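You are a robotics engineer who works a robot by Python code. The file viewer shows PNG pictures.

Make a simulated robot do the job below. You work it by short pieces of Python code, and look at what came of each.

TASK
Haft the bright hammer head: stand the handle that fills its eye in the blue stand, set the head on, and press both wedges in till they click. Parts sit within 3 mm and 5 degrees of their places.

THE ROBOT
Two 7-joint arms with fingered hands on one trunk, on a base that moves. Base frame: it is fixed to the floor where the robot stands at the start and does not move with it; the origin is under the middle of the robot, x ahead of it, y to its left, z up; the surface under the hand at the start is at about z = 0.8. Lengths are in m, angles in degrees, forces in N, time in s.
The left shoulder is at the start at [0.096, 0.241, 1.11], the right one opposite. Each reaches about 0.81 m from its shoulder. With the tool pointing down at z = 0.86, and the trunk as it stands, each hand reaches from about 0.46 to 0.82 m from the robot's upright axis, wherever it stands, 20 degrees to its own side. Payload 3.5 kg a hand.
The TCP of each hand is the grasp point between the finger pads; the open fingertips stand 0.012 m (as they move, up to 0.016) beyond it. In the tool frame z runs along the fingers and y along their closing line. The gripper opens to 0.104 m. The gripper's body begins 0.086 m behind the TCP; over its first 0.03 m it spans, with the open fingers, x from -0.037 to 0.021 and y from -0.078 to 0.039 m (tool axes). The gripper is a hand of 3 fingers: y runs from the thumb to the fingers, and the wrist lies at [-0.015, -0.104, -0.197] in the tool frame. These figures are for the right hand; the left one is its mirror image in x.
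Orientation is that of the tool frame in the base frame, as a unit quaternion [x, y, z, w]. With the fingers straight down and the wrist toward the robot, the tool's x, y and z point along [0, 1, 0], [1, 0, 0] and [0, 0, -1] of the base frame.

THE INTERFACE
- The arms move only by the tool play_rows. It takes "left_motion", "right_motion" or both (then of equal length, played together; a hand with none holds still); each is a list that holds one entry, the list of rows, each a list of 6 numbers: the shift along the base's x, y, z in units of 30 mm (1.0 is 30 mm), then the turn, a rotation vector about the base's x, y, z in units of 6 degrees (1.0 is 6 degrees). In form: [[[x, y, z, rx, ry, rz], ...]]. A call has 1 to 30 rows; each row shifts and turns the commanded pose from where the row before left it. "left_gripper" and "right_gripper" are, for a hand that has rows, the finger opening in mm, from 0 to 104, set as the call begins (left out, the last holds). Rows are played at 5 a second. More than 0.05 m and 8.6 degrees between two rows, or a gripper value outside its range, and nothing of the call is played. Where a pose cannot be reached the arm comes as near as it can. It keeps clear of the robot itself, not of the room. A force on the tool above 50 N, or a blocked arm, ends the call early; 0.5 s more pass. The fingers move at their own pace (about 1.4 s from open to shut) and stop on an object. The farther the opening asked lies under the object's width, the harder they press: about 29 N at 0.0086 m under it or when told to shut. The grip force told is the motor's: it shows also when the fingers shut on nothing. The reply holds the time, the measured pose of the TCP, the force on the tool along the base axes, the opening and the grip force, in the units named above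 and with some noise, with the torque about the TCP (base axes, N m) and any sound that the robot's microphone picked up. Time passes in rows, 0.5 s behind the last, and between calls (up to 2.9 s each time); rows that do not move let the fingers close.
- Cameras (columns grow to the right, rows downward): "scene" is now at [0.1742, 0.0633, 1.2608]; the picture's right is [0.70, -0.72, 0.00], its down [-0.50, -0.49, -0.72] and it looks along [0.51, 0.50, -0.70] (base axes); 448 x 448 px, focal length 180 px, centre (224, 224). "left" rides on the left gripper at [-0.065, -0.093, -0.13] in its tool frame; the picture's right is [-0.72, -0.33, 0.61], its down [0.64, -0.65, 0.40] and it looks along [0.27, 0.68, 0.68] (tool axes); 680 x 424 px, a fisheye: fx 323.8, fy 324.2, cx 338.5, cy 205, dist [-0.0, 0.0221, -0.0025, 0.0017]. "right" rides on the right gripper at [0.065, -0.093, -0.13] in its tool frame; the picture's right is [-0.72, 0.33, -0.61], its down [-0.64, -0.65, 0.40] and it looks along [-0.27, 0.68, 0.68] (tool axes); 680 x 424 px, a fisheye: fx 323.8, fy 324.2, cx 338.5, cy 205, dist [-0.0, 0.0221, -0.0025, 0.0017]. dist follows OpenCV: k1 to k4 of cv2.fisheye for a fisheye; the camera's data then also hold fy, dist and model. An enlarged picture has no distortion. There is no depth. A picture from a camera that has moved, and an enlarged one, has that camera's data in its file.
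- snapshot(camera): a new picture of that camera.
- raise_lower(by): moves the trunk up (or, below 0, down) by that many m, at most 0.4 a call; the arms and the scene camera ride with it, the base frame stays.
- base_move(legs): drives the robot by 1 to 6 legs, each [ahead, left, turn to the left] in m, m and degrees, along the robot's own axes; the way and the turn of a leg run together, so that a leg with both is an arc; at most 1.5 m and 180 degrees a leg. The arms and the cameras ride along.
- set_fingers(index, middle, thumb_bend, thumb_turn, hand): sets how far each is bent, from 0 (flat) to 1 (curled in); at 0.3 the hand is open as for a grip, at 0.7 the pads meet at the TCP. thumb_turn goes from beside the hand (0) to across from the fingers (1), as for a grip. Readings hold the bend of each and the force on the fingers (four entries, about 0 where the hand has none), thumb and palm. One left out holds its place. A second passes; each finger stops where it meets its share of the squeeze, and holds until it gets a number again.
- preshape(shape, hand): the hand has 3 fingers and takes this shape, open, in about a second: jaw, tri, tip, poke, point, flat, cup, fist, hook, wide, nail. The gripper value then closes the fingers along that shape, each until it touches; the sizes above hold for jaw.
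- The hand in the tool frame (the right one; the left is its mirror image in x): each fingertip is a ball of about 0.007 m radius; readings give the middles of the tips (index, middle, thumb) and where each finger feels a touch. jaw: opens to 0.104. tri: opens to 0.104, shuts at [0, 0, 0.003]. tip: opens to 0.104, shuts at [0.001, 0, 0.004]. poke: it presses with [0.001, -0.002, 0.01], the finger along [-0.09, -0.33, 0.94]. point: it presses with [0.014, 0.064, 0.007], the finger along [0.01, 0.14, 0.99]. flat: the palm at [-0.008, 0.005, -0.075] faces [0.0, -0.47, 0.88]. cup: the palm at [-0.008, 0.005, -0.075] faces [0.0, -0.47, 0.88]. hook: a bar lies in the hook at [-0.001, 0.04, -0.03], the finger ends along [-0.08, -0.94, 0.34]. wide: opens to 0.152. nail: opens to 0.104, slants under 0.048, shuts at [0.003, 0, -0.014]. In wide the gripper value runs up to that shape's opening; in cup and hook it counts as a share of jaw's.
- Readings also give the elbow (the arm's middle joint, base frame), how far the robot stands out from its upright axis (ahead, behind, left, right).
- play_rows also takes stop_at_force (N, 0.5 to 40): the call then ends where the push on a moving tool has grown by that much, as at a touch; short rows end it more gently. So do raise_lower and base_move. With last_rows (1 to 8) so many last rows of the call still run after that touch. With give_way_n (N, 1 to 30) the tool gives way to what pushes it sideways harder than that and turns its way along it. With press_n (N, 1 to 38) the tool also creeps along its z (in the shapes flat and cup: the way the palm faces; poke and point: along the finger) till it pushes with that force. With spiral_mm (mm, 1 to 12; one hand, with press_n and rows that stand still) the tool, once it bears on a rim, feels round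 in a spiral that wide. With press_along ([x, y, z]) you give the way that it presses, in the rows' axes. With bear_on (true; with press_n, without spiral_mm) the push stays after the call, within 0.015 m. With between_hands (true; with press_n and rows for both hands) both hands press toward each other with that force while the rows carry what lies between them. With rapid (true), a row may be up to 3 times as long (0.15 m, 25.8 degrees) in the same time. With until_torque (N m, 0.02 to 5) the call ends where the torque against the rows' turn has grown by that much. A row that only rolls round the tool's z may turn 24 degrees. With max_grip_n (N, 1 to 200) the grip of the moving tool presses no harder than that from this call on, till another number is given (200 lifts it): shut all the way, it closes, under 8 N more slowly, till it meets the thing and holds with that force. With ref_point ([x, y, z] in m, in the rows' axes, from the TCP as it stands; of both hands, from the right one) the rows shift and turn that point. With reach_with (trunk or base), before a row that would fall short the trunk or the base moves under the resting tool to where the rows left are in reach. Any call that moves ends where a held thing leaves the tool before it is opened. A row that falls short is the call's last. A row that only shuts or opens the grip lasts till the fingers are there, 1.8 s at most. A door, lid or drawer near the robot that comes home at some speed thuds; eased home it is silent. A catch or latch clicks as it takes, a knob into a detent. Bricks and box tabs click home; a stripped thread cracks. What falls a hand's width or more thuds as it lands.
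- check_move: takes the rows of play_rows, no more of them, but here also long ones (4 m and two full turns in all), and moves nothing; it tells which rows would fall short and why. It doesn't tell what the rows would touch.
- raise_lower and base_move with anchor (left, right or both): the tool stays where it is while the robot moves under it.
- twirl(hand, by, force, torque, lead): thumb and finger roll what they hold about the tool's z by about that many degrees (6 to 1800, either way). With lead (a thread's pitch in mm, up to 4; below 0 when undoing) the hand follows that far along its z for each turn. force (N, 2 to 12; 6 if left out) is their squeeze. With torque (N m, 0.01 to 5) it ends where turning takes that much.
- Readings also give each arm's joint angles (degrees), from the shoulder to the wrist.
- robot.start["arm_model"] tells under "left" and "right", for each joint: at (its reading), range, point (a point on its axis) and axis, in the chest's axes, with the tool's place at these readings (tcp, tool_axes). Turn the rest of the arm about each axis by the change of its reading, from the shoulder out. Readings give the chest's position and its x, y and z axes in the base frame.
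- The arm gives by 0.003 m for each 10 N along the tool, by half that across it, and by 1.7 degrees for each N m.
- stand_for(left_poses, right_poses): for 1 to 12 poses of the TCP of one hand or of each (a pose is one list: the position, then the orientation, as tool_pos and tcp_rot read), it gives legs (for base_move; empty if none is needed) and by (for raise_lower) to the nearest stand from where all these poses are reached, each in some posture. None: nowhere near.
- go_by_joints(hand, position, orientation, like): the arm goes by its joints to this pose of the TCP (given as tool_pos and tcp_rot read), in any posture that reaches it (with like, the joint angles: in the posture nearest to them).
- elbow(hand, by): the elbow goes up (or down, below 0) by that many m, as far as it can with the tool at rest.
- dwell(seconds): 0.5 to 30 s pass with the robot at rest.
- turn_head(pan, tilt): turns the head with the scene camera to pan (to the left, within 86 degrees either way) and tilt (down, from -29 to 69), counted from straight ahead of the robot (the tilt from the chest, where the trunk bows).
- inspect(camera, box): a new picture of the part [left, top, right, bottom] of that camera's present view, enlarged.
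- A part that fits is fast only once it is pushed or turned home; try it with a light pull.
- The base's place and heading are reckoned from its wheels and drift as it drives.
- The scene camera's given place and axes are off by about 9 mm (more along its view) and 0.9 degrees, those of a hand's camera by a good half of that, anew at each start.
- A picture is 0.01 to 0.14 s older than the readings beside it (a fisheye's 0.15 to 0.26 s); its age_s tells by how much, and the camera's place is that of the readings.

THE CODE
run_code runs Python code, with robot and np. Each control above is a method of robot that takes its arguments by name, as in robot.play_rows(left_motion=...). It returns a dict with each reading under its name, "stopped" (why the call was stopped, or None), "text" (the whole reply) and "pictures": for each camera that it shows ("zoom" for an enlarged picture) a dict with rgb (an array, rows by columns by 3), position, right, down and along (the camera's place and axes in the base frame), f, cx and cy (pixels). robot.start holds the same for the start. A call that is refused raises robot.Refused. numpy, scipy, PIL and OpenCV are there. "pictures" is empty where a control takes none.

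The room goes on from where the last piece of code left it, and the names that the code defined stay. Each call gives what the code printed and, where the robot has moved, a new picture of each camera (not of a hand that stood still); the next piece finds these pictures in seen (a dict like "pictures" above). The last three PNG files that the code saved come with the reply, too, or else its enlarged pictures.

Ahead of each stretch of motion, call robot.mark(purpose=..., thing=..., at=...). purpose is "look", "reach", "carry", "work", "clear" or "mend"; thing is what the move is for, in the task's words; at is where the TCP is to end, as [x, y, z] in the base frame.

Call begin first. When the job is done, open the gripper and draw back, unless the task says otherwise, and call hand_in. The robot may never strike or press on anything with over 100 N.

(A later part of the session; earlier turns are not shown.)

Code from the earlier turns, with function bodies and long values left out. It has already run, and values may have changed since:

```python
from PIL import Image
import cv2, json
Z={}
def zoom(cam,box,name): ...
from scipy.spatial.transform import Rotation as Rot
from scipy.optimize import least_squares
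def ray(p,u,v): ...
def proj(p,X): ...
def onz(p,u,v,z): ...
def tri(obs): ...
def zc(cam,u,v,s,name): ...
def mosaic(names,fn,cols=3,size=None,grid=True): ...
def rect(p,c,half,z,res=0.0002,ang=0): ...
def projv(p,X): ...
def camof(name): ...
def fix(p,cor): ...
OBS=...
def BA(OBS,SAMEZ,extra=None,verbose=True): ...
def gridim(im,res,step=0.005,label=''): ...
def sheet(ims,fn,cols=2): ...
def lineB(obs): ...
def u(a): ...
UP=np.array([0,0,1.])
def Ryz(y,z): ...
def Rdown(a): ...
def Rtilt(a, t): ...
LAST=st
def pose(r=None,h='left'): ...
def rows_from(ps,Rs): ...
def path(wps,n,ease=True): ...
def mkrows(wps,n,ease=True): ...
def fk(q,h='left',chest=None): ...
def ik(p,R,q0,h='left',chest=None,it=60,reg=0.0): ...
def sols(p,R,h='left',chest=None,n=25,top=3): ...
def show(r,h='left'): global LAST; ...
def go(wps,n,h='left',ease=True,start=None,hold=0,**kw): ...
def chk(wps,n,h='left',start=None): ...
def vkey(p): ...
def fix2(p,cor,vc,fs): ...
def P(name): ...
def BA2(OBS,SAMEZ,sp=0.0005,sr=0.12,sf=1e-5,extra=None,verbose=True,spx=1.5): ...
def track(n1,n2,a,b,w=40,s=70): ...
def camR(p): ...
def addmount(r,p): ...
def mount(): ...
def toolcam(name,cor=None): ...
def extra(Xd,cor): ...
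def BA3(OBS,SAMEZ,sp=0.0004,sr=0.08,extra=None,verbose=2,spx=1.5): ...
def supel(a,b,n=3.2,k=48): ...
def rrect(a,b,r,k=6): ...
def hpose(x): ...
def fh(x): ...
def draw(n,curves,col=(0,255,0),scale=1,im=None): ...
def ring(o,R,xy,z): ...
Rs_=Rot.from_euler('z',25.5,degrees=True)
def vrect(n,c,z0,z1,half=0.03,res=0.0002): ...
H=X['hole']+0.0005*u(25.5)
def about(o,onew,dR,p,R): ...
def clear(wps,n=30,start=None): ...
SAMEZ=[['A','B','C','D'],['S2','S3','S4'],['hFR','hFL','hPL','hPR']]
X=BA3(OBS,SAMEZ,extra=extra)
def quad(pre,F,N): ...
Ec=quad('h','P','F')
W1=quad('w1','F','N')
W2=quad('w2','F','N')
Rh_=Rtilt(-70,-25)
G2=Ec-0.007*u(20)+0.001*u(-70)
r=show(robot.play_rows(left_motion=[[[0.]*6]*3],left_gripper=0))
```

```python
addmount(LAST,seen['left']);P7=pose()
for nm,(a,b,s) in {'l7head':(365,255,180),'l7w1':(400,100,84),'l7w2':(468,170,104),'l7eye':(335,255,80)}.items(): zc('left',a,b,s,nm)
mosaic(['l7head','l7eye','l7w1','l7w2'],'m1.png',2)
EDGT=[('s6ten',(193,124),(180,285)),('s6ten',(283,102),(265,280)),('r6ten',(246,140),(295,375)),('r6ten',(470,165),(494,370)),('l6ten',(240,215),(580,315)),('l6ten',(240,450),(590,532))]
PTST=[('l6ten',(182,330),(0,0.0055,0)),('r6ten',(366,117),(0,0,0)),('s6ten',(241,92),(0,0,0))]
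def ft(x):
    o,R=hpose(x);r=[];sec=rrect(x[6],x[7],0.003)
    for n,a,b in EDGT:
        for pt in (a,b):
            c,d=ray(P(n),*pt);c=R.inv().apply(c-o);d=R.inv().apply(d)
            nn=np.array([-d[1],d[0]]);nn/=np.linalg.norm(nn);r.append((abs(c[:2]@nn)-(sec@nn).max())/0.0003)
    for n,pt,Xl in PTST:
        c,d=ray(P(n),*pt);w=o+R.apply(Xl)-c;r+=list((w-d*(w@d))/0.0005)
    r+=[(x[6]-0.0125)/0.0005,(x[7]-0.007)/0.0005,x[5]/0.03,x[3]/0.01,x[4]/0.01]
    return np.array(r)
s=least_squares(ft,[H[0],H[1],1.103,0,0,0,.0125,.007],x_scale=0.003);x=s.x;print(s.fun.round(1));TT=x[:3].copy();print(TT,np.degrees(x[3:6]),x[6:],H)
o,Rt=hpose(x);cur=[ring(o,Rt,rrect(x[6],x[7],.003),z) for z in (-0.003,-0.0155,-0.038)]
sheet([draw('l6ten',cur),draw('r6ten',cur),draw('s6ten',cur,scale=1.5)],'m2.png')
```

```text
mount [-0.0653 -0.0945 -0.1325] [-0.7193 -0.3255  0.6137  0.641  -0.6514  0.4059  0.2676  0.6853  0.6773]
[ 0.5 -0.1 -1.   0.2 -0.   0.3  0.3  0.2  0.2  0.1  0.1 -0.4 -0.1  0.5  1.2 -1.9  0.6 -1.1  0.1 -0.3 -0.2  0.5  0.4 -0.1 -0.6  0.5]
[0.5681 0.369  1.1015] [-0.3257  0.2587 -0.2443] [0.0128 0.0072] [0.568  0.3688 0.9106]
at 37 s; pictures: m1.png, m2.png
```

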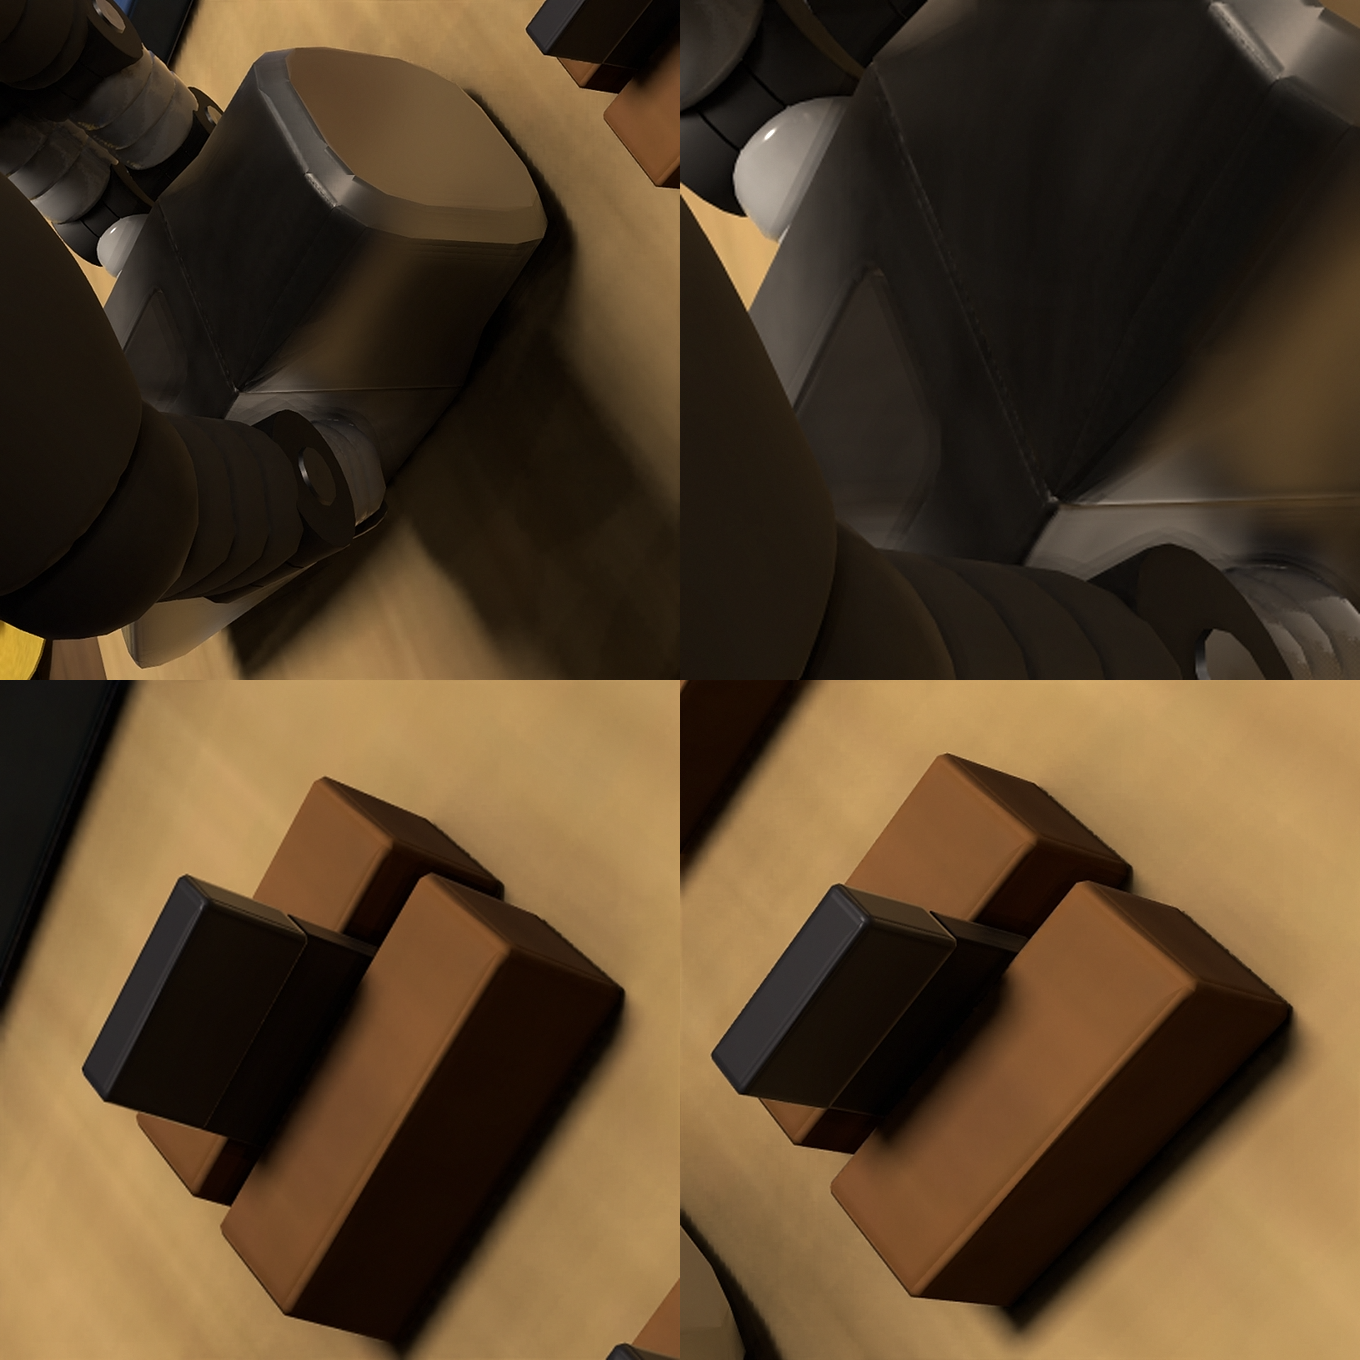

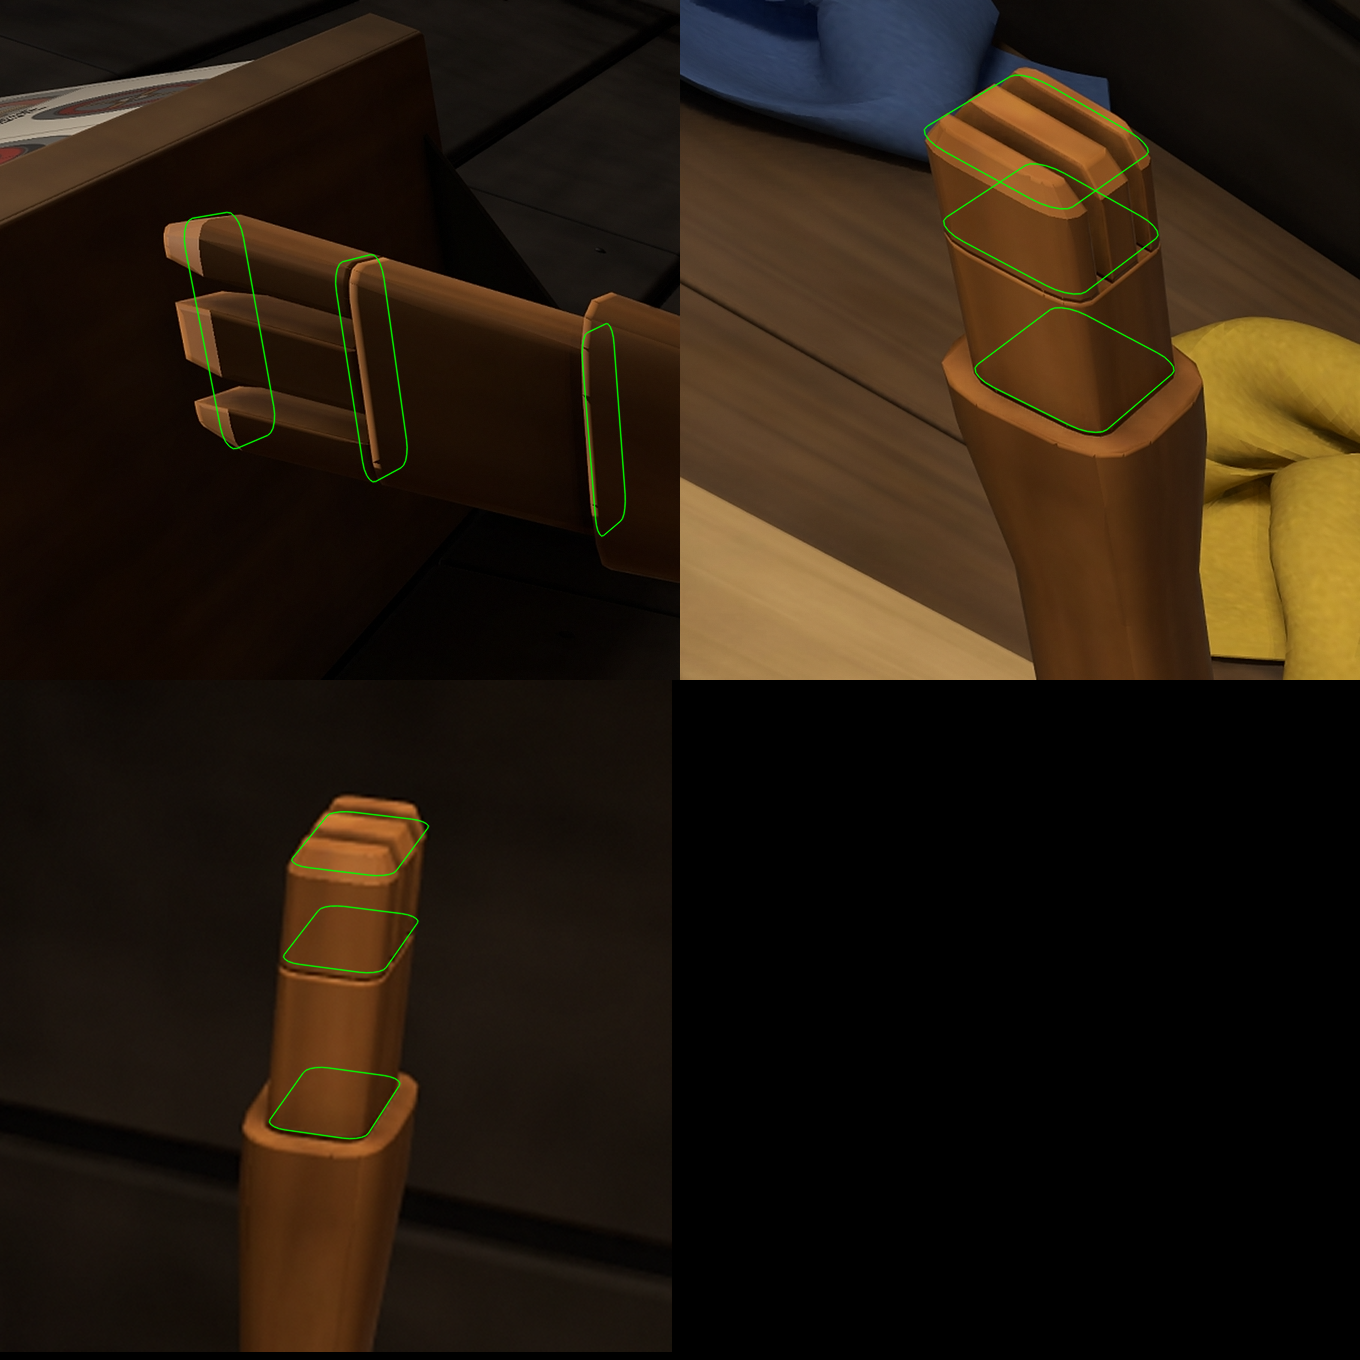

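```python
print(proj(P('l7eye'),X['hFR']),proj(P('l7eye'),X['hFL']),'seen (195,63) (375,503)')
a=onz(P('l7eye'),195,63,Ec[2]);b=onz(P('l7eye'),375,503,Ec[2]);print(a-X['hFR'],b-X['hFL'])
def tpose(name):   # tool pose as the picture's own data give it
    t,Rm=mount();R=camR(Z[name])@Rm.T
    return Z[name]['position']-R@t,Rot.from_matrix(R)
pt,Rt7=tpose('l7eye');print(pt,P7[0])
dR=Rot.from_euler('z',5.3,degrees=True)
Eb=Ec-0.038*UP
hov=about(Eb,TT+0.016*UP,dR,*P7)
wpsH=[(P7[0]+0.06*UP,P7[1]),(np.array([0.535,0.50,1.06]),Rtilt(-68,-25)),(np.array([0.545,0.44,1.145]),Rtilt(-66,-25)),hov]
chk(wpsH+[(hov[0]-0.055*UP,hov[1])],30)
```

```text
[180.6498  73.5082] [358.7719 506.9175] seen (195,63) (375,503)
[-0.0019  0.0002 -0.0001] [-0.0016  0.0003 -0.0001]
[0.5375 0.5399 0.8362] [0.5384 0.5394 0.8358]
every row is in reach
left fingertips at the last pose, as now bent (base frame): [[0.567, 0.344, 1.08], [0.581, 0.351, 1.087], [0.553, 0.386, 1.084]]
at 37 s; pictures: scene
```

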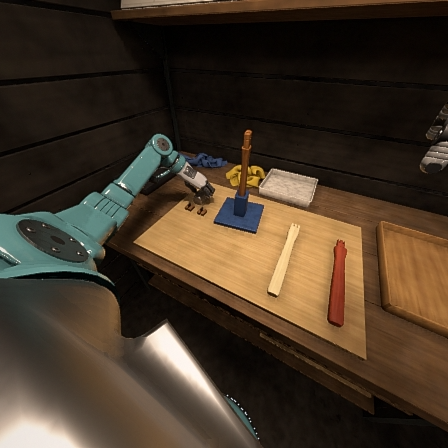

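```python
robot.mark(purpose='carry',thing='hammer head',at=[float(hov[0][0]),float(hov[0][1]),float(hov[0][2]-0.054)])
r=go(wpsH,24,hold=3)
print(r.get('left_touch'),r.get('left_mean force'),hov[0])
```

```text
rows 24 max step mm 24.7 deg 0.4
stopped None
time_s 43.2
left_tool_pos [0.5607, 0.3644, 1.1401]
left_tcp_rot [0.953, 0.213, 0.211, -0.044]
left_contact_force [0.4, -0.5, -8.4]
left_ft_torque [0.01, -0.01, 0.0]
left_finger_gap 0.0248
left_grasp_force 28.7
left_finger forces [17.0, 10.6, 0.0, 0.0, 27.6, 0.0]
left_fingertips [[-0.0067, 0.0205, 0.0032], [0.0111, 0.0216, 0.0041], [0.0012, -0.0234, 0.0031]]
left_joint angles [93.4, 53.9, -28.2, 87.6, 85.8, -100.3, -44.2]
left_elbow [0.2869, 0.4773, 1.1049]
chest position [0.0776, 0.0002, 1.1131]
[[-0.0053, 0.0177, 0.0038], [0.011, 0.0182, 0.0037], [0.0014, -0.0182, 0.0032]] [-0.15, -0.18, -8.55] [0.561  0.3647 1.139 ]
at 43 s; pictures: scene, left
```

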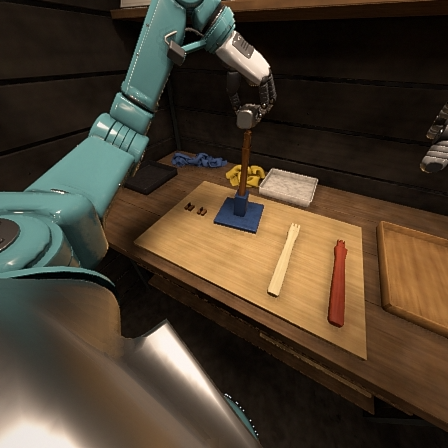

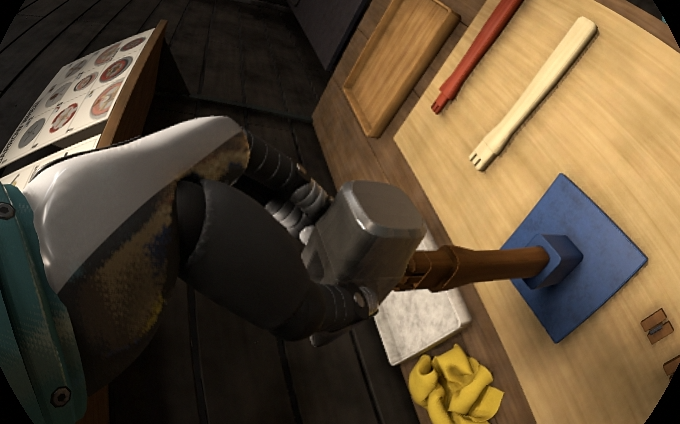

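```python
addmount(LAST,seen['left'])
def gam(im,g=0.6): return (255*(im/255.)**g).astype(np.uint8)
for nm,(a,b,s) in {'l8head':(375,262,180),'l8eye':(335,255,80),'l8ten':(425,268,80)}.items(): zc('left',a,b,s,nm)
zc('scene',248,122,44,'s8head')
zoom('right',[30,0,130,100],'r8a')
sheet([gam(Z[n]['rgb']) for n in ['l8head','l8eye','l8ten','r8a']],'m1.png')
Image.fromarray(gam(cv2.resize(Z['s8head']['rgb'],None,fx=2,fy=2,interpolation=cv2.INTER_CUBIC))).save('m2.png')
```

```text
mount [-0.063  -0.0939 -0.1308] [-0.7199 -0.3239  0.6139  0.6399 -0.6524  0.4062  0.269   0.6852  0.6769]
r8a {'position': array([0.3711, 0.1066, 1.3118]), 'right': array([ 0.3274, -0.7191,  0.613 ]), 'down': array([-0.6536, -0.6408, -0.4027]), 'along': array([ 0.6824, -0.2688, -0.6798]), 'f': 764.4, 'cx': 1274.8, 'cy': 912.5, 'age_s': 0.183, 'rgb': (680, 680, 3)}
at 43 s; pictures: r8a.png, m1.png, m2.png
```

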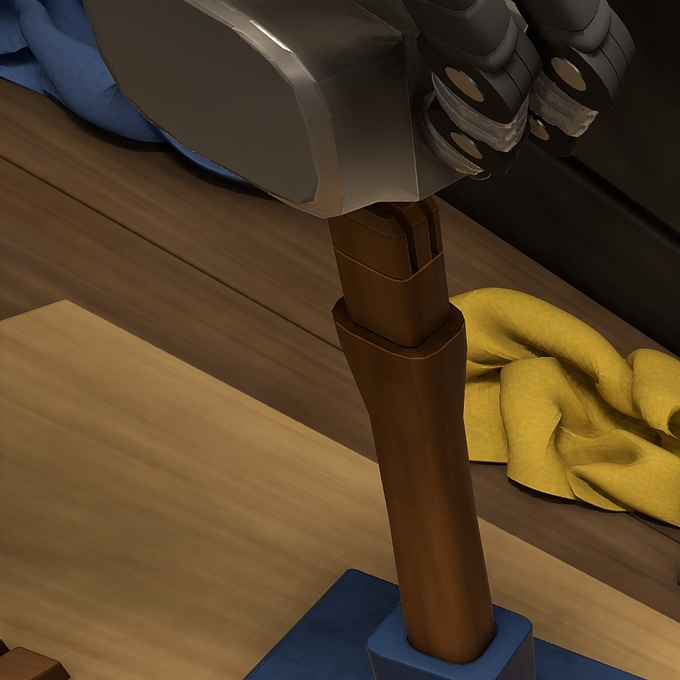

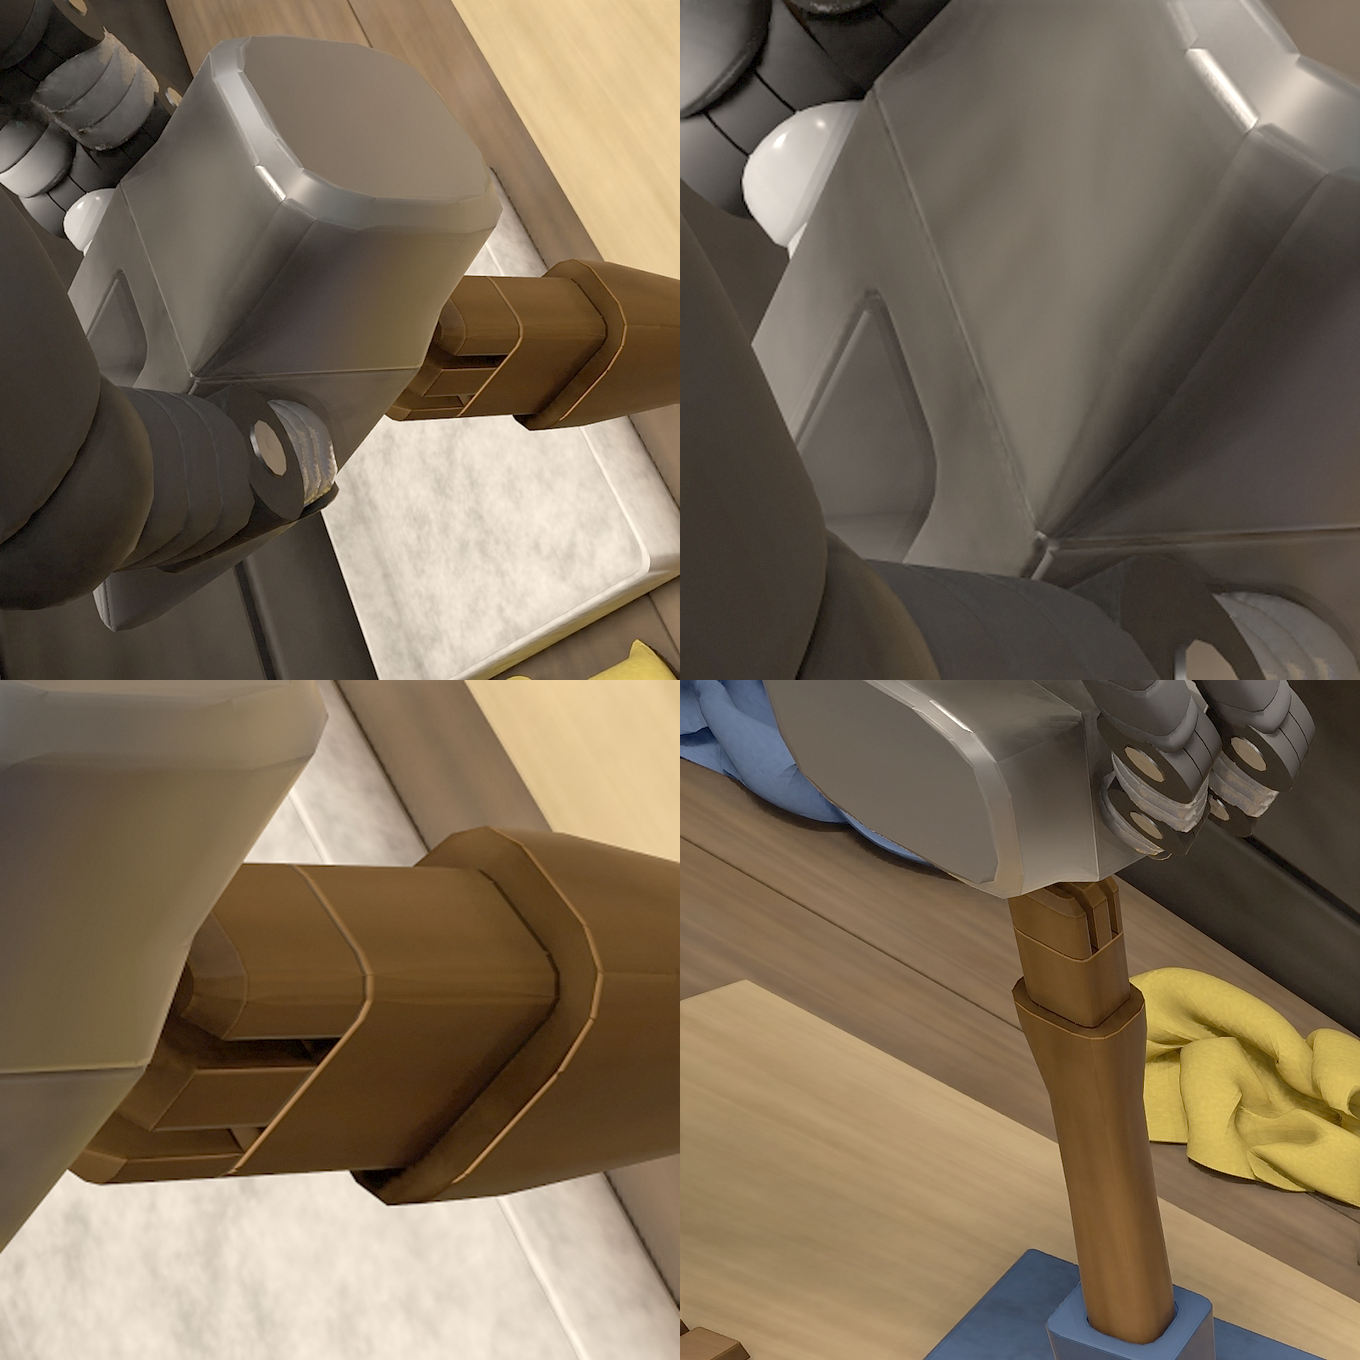

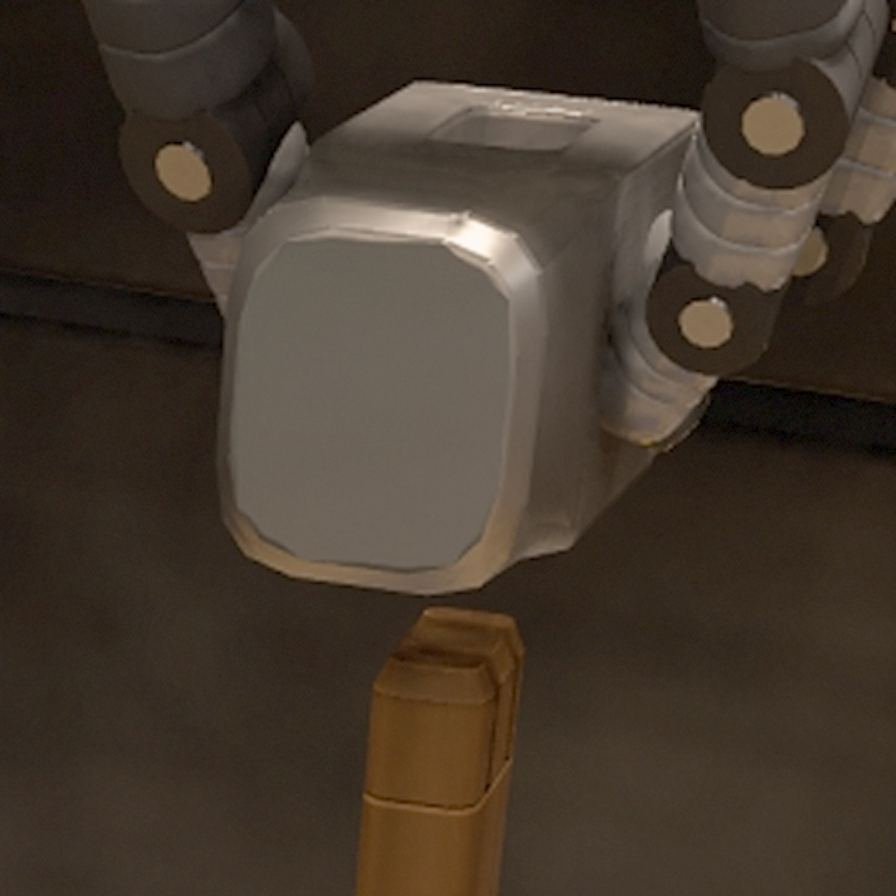

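```python
hl,hw,hh=0.0208,0.0176,0.038
R20=Rot.from_euler('z',20,degrees=True)
V1=R20.inv().apply(tri([(P('l6head'),403,145),(P('l7head'),355,178),(P('l_eye'),474,497)][:2])[0]-Eb)
V2=R20.inv().apply(tri([(P('l6head'),385,171),(P('l7head'),337,207)])[0]-Eb);print(V1,V2)
def fitpose(pts,x0,prior=None):
    def f(x):
        o,R=hpose(x);r=[]
        for n,pt,Xl in pts:
            c,d=ray(P(n),*pt);w=o+R.apply(Xl)-c;r+=list((w-d*(w@d))/0.0004)
        if prior: r+=prior(x)
        return np.array(r)
    s=least_squares(f,x0,x_scale=0.003,loss='soft_l1',f_scale=2)
    print('res mm',(np.linalg.norm(s.fun[:3*len(pts)].reshape(-1,3),axis=1)*0.4).round(1));print('o',s.x[:3],'rot',np.degrees(s.x[3:6]).round(2),'in stand axes',np.degrees(Rs_.inv().apply(s.x[3:6])).round(2))
    return s.x
HP=[('l8eye',(195,92),(-hl,-hw,hh)),('l8eye',(363,541),(-hl,hw,hh)),('l8ten',(150,384),(-hl,hw,0)),
('s8head',(207,40.5),(hl,hw,hh)),('s8head',(349.5,55),(hl,-hw,hh)),('s8head',(310,88),(-hl,-hw,hh)),('s8head',(286,273.5),(-hl,-hw,0)),('s8head',(156,73),(-hl,hw,hh)),
('r8a',(418,201),(-hl,-hw,0)),('r8a',(405,35),(-hl,-hw,hh))]
xh=fitpose(HP,[TT[0],TT[1],TT[2]+0.016,0,0,0])
EDGT=[('l8ten',(240,183),(475,188)),('l8ten',(105,504),(350,490)),('s8head',(187.5,342.5),(179,445)),('s8head',(262,325),(249.5,445)),('r8a',(329,218),(347,315)),('r8a',(438,208),(450,315))]
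PTST=[('s8head',(229,318),(0,0,0))]
s=least_squares(ft,[*TT,0,0,0,.0125,.007],x_scale=0.003);xt=s.x;print(s.fun.round(1));print(xt[:3],np.degrees(xt[3:6]),xt[6:],TT)
def box(o,R,l,w,z0,z1):
    sq=np.array([[l,w],[-l,w],[-l,-w],[l,-w]]);a=ring(o,R,sq,z0);b=ring(o,R,sq,z1)
    return [a,b]+[np.array([a[i],b[i]]) for i in range(4)]
oh,Rhd=hpose(xh);ot,Rt=hpose(xt)
cur=box(oh,Rhd,hl,hw,0,hh)+[ring(oh,Rhd,rrect(.014,.0083,.003),hh)]+[ring(ot,Rt,rrect(xt[6],xt[7],.003),z) for z in (-0.0165,-0.038)]
sheet([gam(draw('l8head',cur)),gam(draw('r8a',cur)),gam(draw('l8ten',cur)),gam(draw('s8head',cur,scale=1.5))],'m1.png')
print('eye - tenon (stand axes)',Rs_.inv().apply(oh-ot))
```

```text
[-0.0441 -0.0006  0.0223] [-0.0399  0.0007  0.0236]
res mm [0.3 0.3 0.7 0.2 0.1 0.4 0.3 0.7 0.9 0.3]
o [0.5703 0.3704 1.1171] rot [-0.51  1.74 -1.69] in stand axes [ 0.29  1.79 -1.69]
[-0.5 -0.   0.4  0.3 -0.4 -1.2  0.3  1.6  0.2  1.6 -0.9 -0.9 -0.8  1.   0.   0.2  0.6 -0.1  0.2  0.6]
[0.5681 0.3694 1.101 ] [ 0.0901  0.3557 -0.0983] [0.0126 0.0073] [0.5681 0.369  1.1015]
eye - tenon (stand axes) [ 0.0024 -0.      0.016 ]
at 43 s; pictures: m1.png
```

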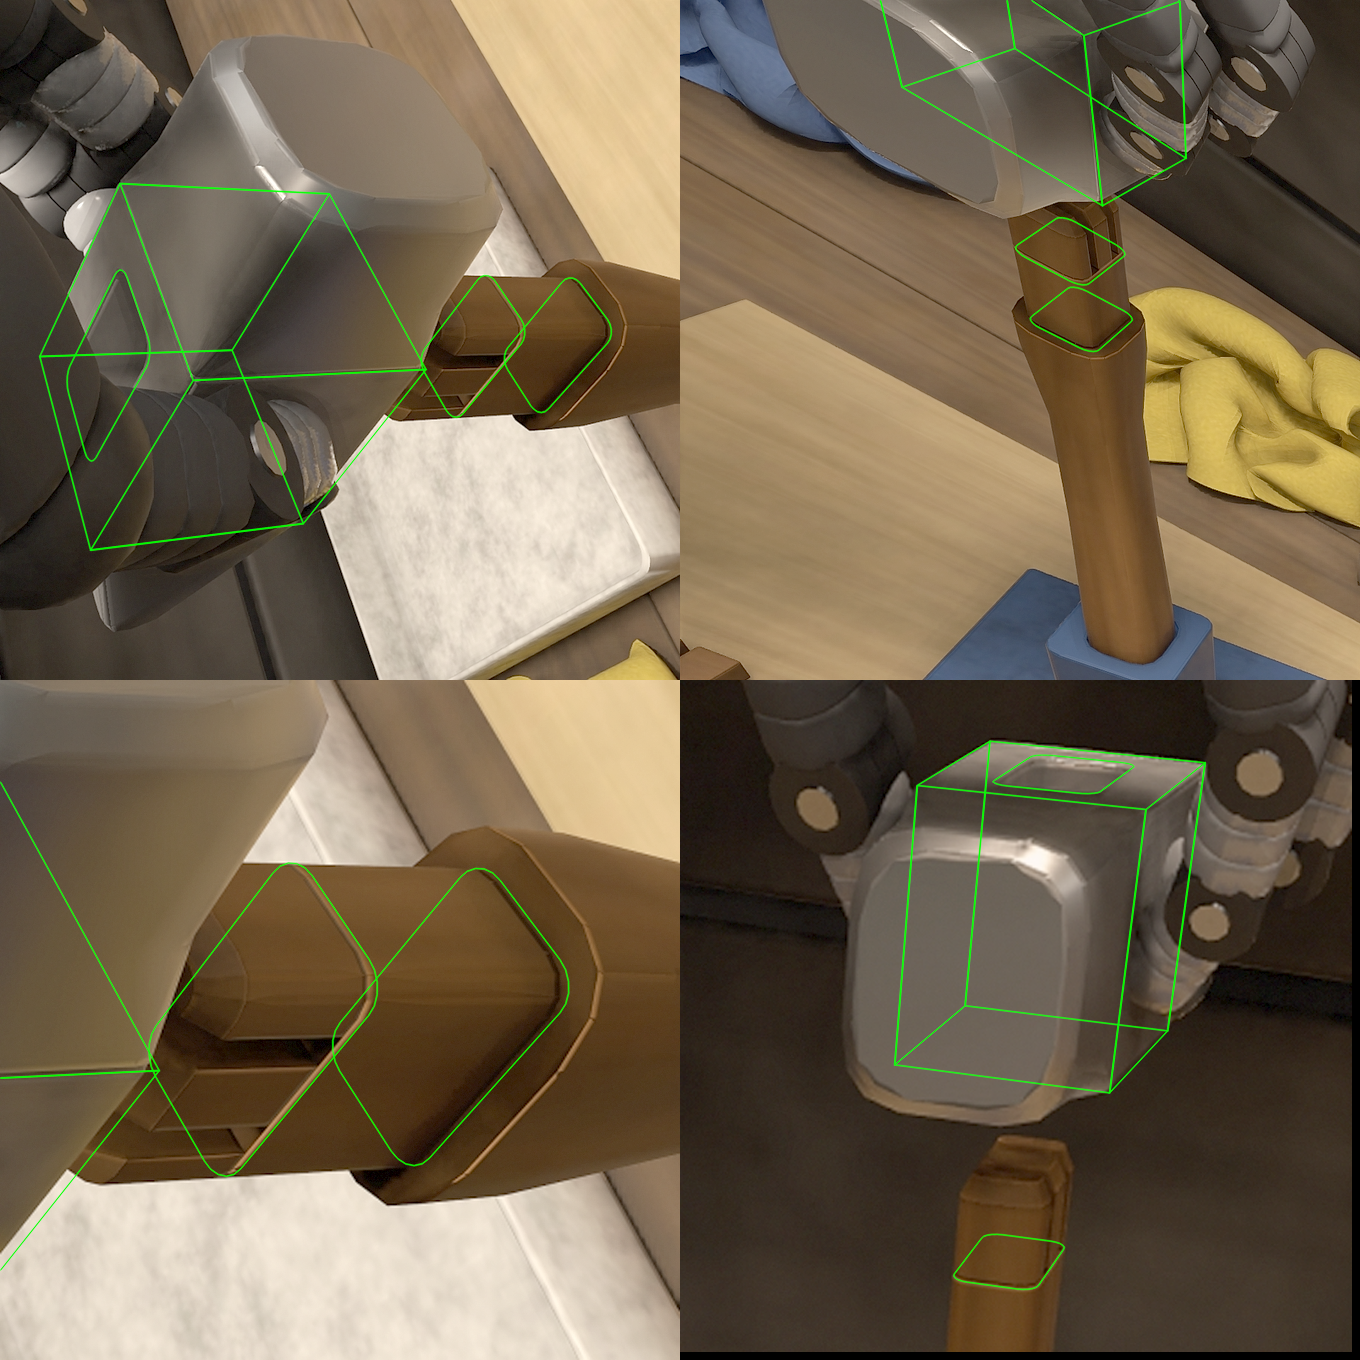

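```python
p,R=pose()
dR=Rot.from_rotvec(Rs_.apply(np.radians([-0.25,-1.6,1.4])))
tgt=np.array([ot[0],ot[1],1.1045])
w1=about(oh,tgt,dR,p,R)
robot.mark(purpose='carry',thing='hammer head',at=[float(w1[0][0]),float(w1[0][1]),float(w1[0][2]-0.041)])
rows=rows_from(*path([(p,R),w1],4,False))+[[0,0,-0.002/0.03,0,0,0]]*5+[[0,0,-0.004/0.03,0,0,0]]*6+[[0,0,-0.0015/0.03,0,0,0]]*9
r=show(robot.play_rows(left_motion=[rows],stop_at_force=7))
print('expected seat z',w1[0][2]-0.0415)
```

```text
stopped stopped in row 24 (left hand): the force on the tool changed by as much as was asked; the commanded pose now lies on the row's line, as far along as the tool got
time_s 48.5
left_tool_pos [0.5601, 0.3646, 1.0858]
left_tcp_rot [0.947, 0.227, 0.223, -0.05]
left_contact_force [-0.4, -0.4, -3.9]
left_ft_torque [0.01, -0.06, 0.01]
left_finger_gap 0.0252
left_grasp_force 28.7
left_finger forces [18.3, 9.8, 0.0, 0.0, 28.1, 0.0]
left_fingertips [[-0.0068, 0.0203, 0.0038], [0.0111, 0.0216, 0.0041], [0.0001, -0.023, 0.0024]]
left_joint angles [80.4, 59.5, -25.6, 97.8, 85.2, -91.2, -42.2]
left_elbow [0.2586, 0.4932, 1.072]
chest position [0.0774, 0.0001, 1.1131]
expected seat z 1.0857125373331311
at 48 s; pictures: scene, left
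```

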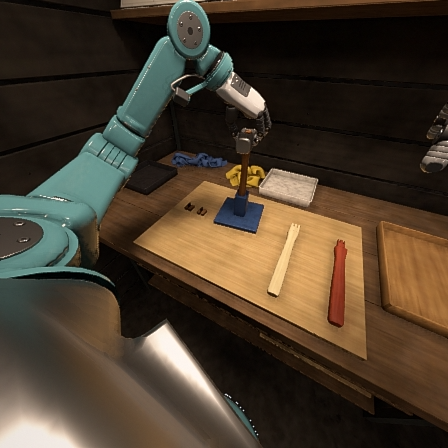

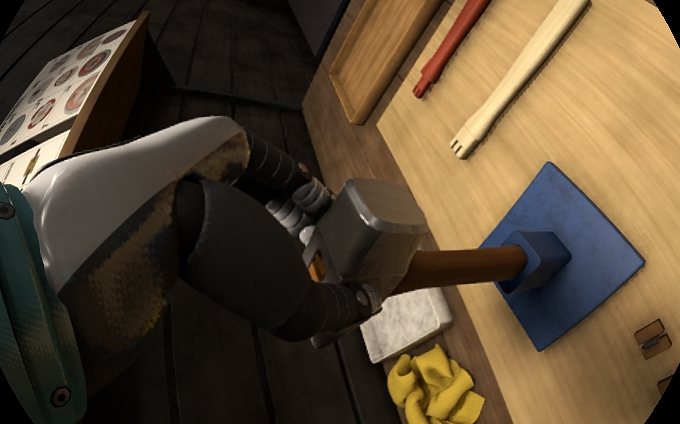

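```python
p,R=pose()
robot.mark(purpose='work',thing='hammer head',at=[float(p[0]),float(p[1]),float(p[2]-0.001)])
r=show(robot.play_rows(left_motion=[[[0,0,-0.001/0.03,0,0,0]]*3+[[0.]*6]*3]))
print(r.get('left_mean force'))
for nm,(a,b,s) in {'l9eye':(335,255,80)}.items(): zc('left',a,b,s,nm)
zc('scene',246,143,40,'s9head');zoom('right',[50,0,110,60],'r9a')
sheet([gam(Z['l9eye']['rgb']),gam(Z['r9a']['rgb']),gam(cv2.resize(Z['s9head']['rgb'],None,fx=1.5,fy=1.5,interpolation=cv2.INTER_CUBIC))],'m1.png')
```

```text
stopped None
time_s 49.7
left_tool_pos [0.5585, 0.364, 1.0854]
left_tcp_rot [0.946, 0.227, 0.225, -0.049]
left_contact_force [0.7, -0.3, 1.6]
left_ft_torque [0.0, -0.04, 0.03]
left_finger_gap 0.0254
left_grasp_force 29.1
left_finger forces [18.3, 10.4, 0.0, 0.0, 28.6, 0.0]
left_fingertips [[-0.0061, 0.021, 0.0039], [0.0111, 0.0216, 0.0041], [0.0001, -0.023, 0.0024]]
left_joint angles [80.0, 59.7, -25.4, 98.2, 85.3, -90.9, -42.1]
left_elbow [0.2559, 0.493, 1.0732]
chest position [0.0775, -0.0, 1.1138]
[0.24, -0.05, 0.72]
r9a {'position': array([0.3703, 0.1054, 1.3114]), 'right': array([ 0.3268, -0.7198,  0.6125]), 'down': array([-0.653 , -0.6405, -0.4041]), 'along': array([ 0.6832, -0.2679, -0.6793]), 'f': 1240.4, 'cx': 1819.3, 'cy': 1346.5, 'age_s': 0.193, 'rgb': (680, 680, 3)}
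at 50 s; pictures: scene, r9a.png, m1.png
```

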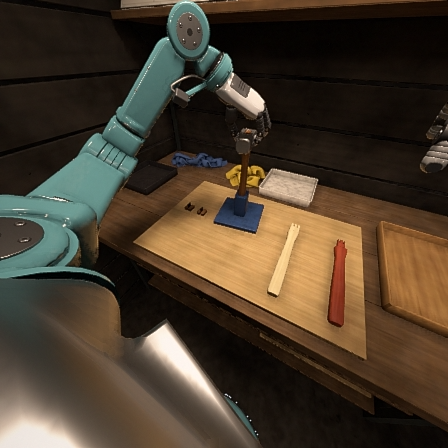

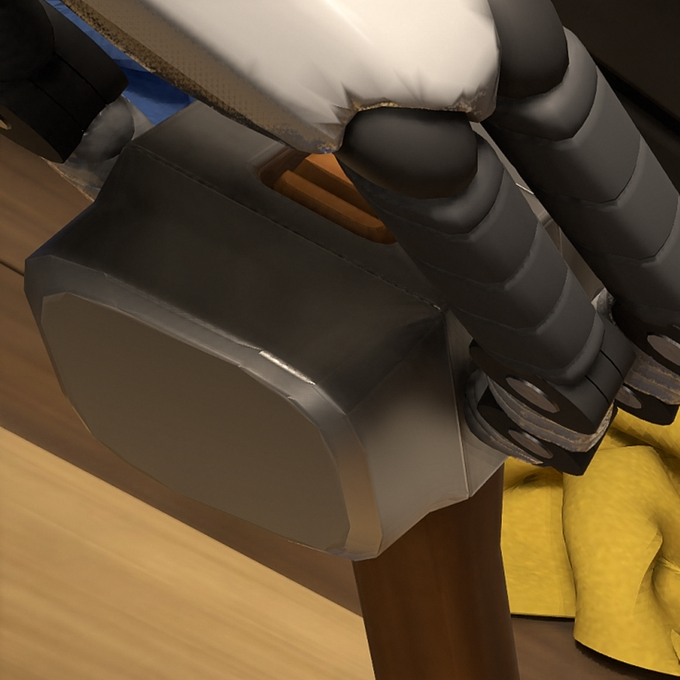

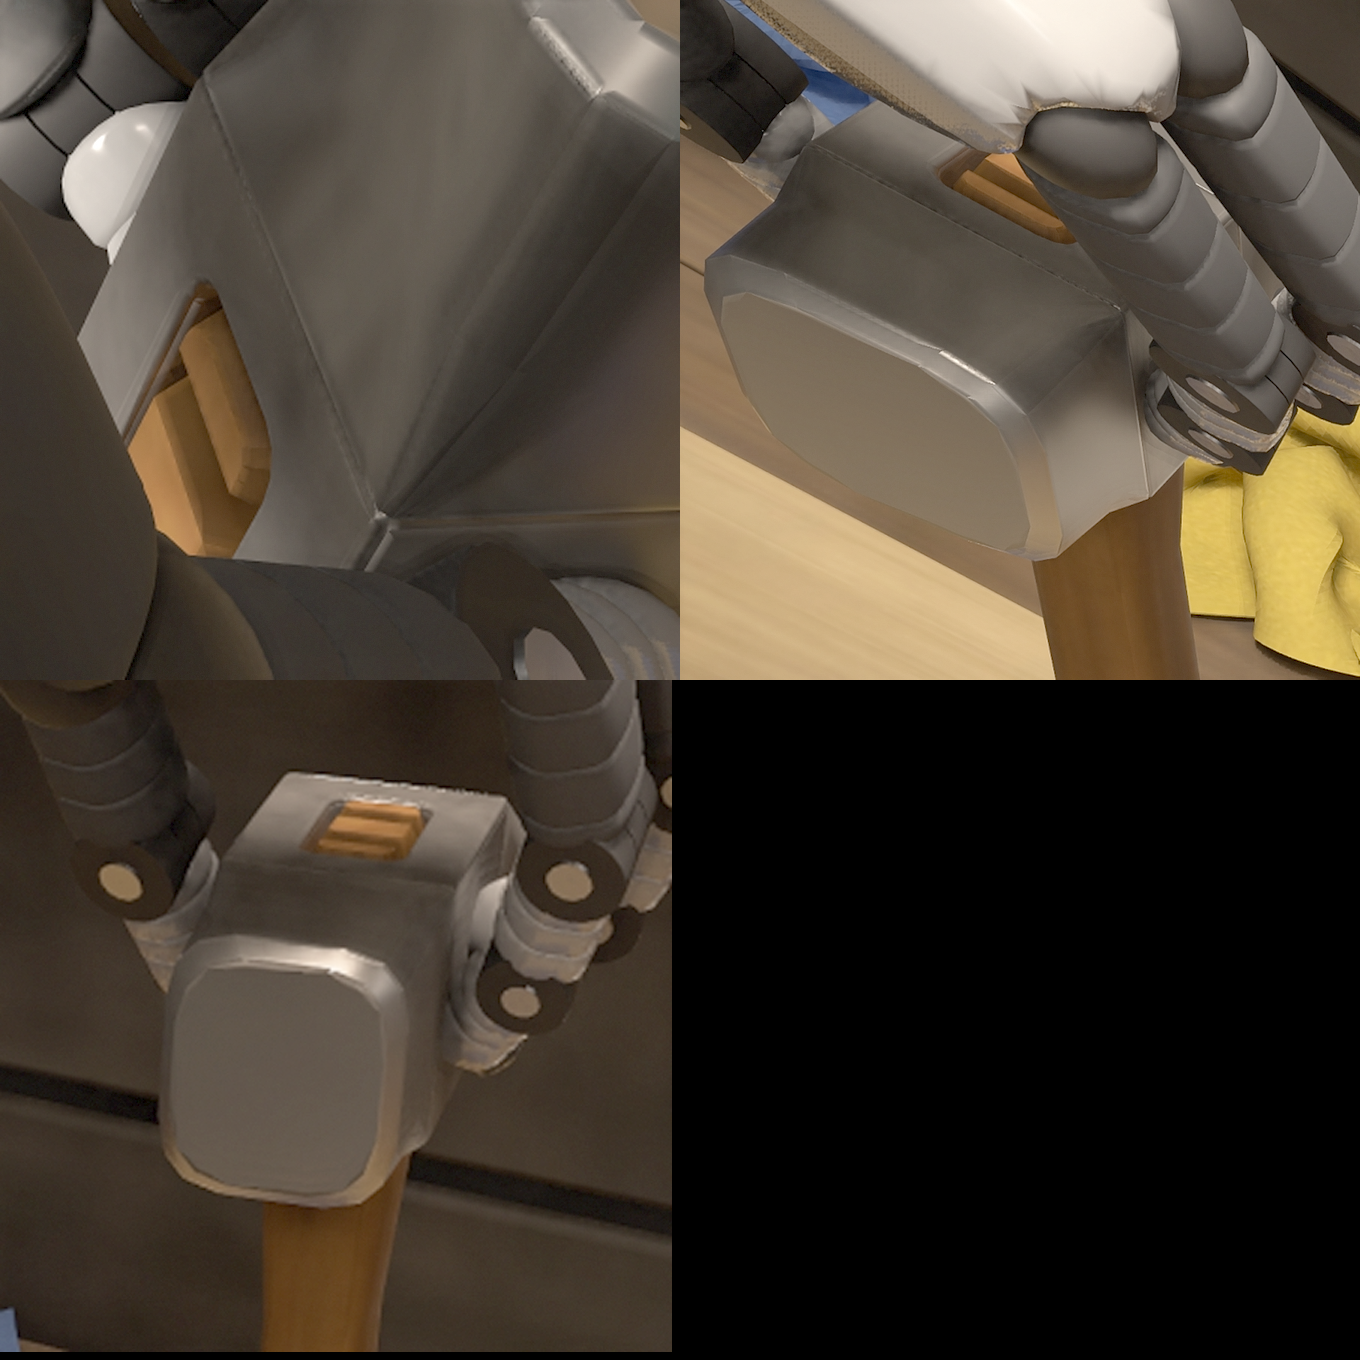

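```python
def onplane(p,a,b,q,n):
    o,d=ray(p,a,b);return o+d*((q-o)@n)/(d@n)
def prect(n,c,ex,ey,hx,hy,res=0.00008,step=0.002):
    cam=P(n);sx=np.arange(-hx,hx,res);sy=np.arange(hy,-hy,-res);A,B=np.meshgrid(sx,sy)
    Xw=c+A[...,None]*ex+B[...,None]*ey
    uv=projv(cam,Xw.reshape(-1,3)).reshape(*A.shape,2).astype(np.float32)
    im=gam(cv2.remap(cam['rgb'],uv[...,0],uv[...,1],cv2.INTER_CUBIC),0.45);ov=im.copy()
    for k in range(-int(hx/step),int(hx/step)+1):
        q=int(round((hx+k*step)/res));cv2.line(ov,(q,0),(q,im.shape[0]),(0,255,255) if k==0 else (0,255,0),1)
    for k in range(-int(hy/step),int(hy/step)+1):
        q=int(round((hy+k*step)/res));cv2.line(ov,(0,q),(im.shape[1],q),(0,255,255) if k==0 else (0,255,0),1)
    im=cv2.addWeighted(im,0.8,ov,0.2,0);cv2.putText(im,n,(5,18),0,0.6,(255,255,255),1);return im
ims=[]
for n,W in [('l_w',W1),('l_w',W2),('l7w1',W1),('l7w2',W2)]:
    ims.append(prect(n,W-0.0072*u(17)-0.014*UP,u(-73),UP,0.012,0.018,0.00006))
sheet(ims,'m1.png',4)
p,R=pose()
for t in (0,-15):
    Rp=Rtilt(-73.2,t);Rq=Rtilt(25.5,t);g=np.array([W1[0],W1[1],0.84]);top=np.array([H[0],H[1],1.14])
    print('tilt',t)
    chk([(p+0.035*UP-0.03*u(25),R),(np.array([.49,.46,1.08]),Rp),(g+0.05*UP,Rp),(g,Rp),(g+0.05*UP,Rp),(np.array([.49,.45,1.10]),Rtilt(-20,t)),(top,Rq),(top-0.025*UP,Rq)],30)
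```

```text
tilt 0
every row is in reach
left fingertips at the last pose, as now bent (base frame): [[0.589, 0.372, 1.109], [0.583, 0.388, 1.109], [0.547, 0.359, 1.11]]
tilt -15
every row is in reach
left fingertips at the last pose, as now bent (base frame): [[0.589, 0.373, 1.108], [0.583, 0.388, 1.112], [0.547, 0.359, 1.11]]
at 50 s; pictures: scene, m1.png
```

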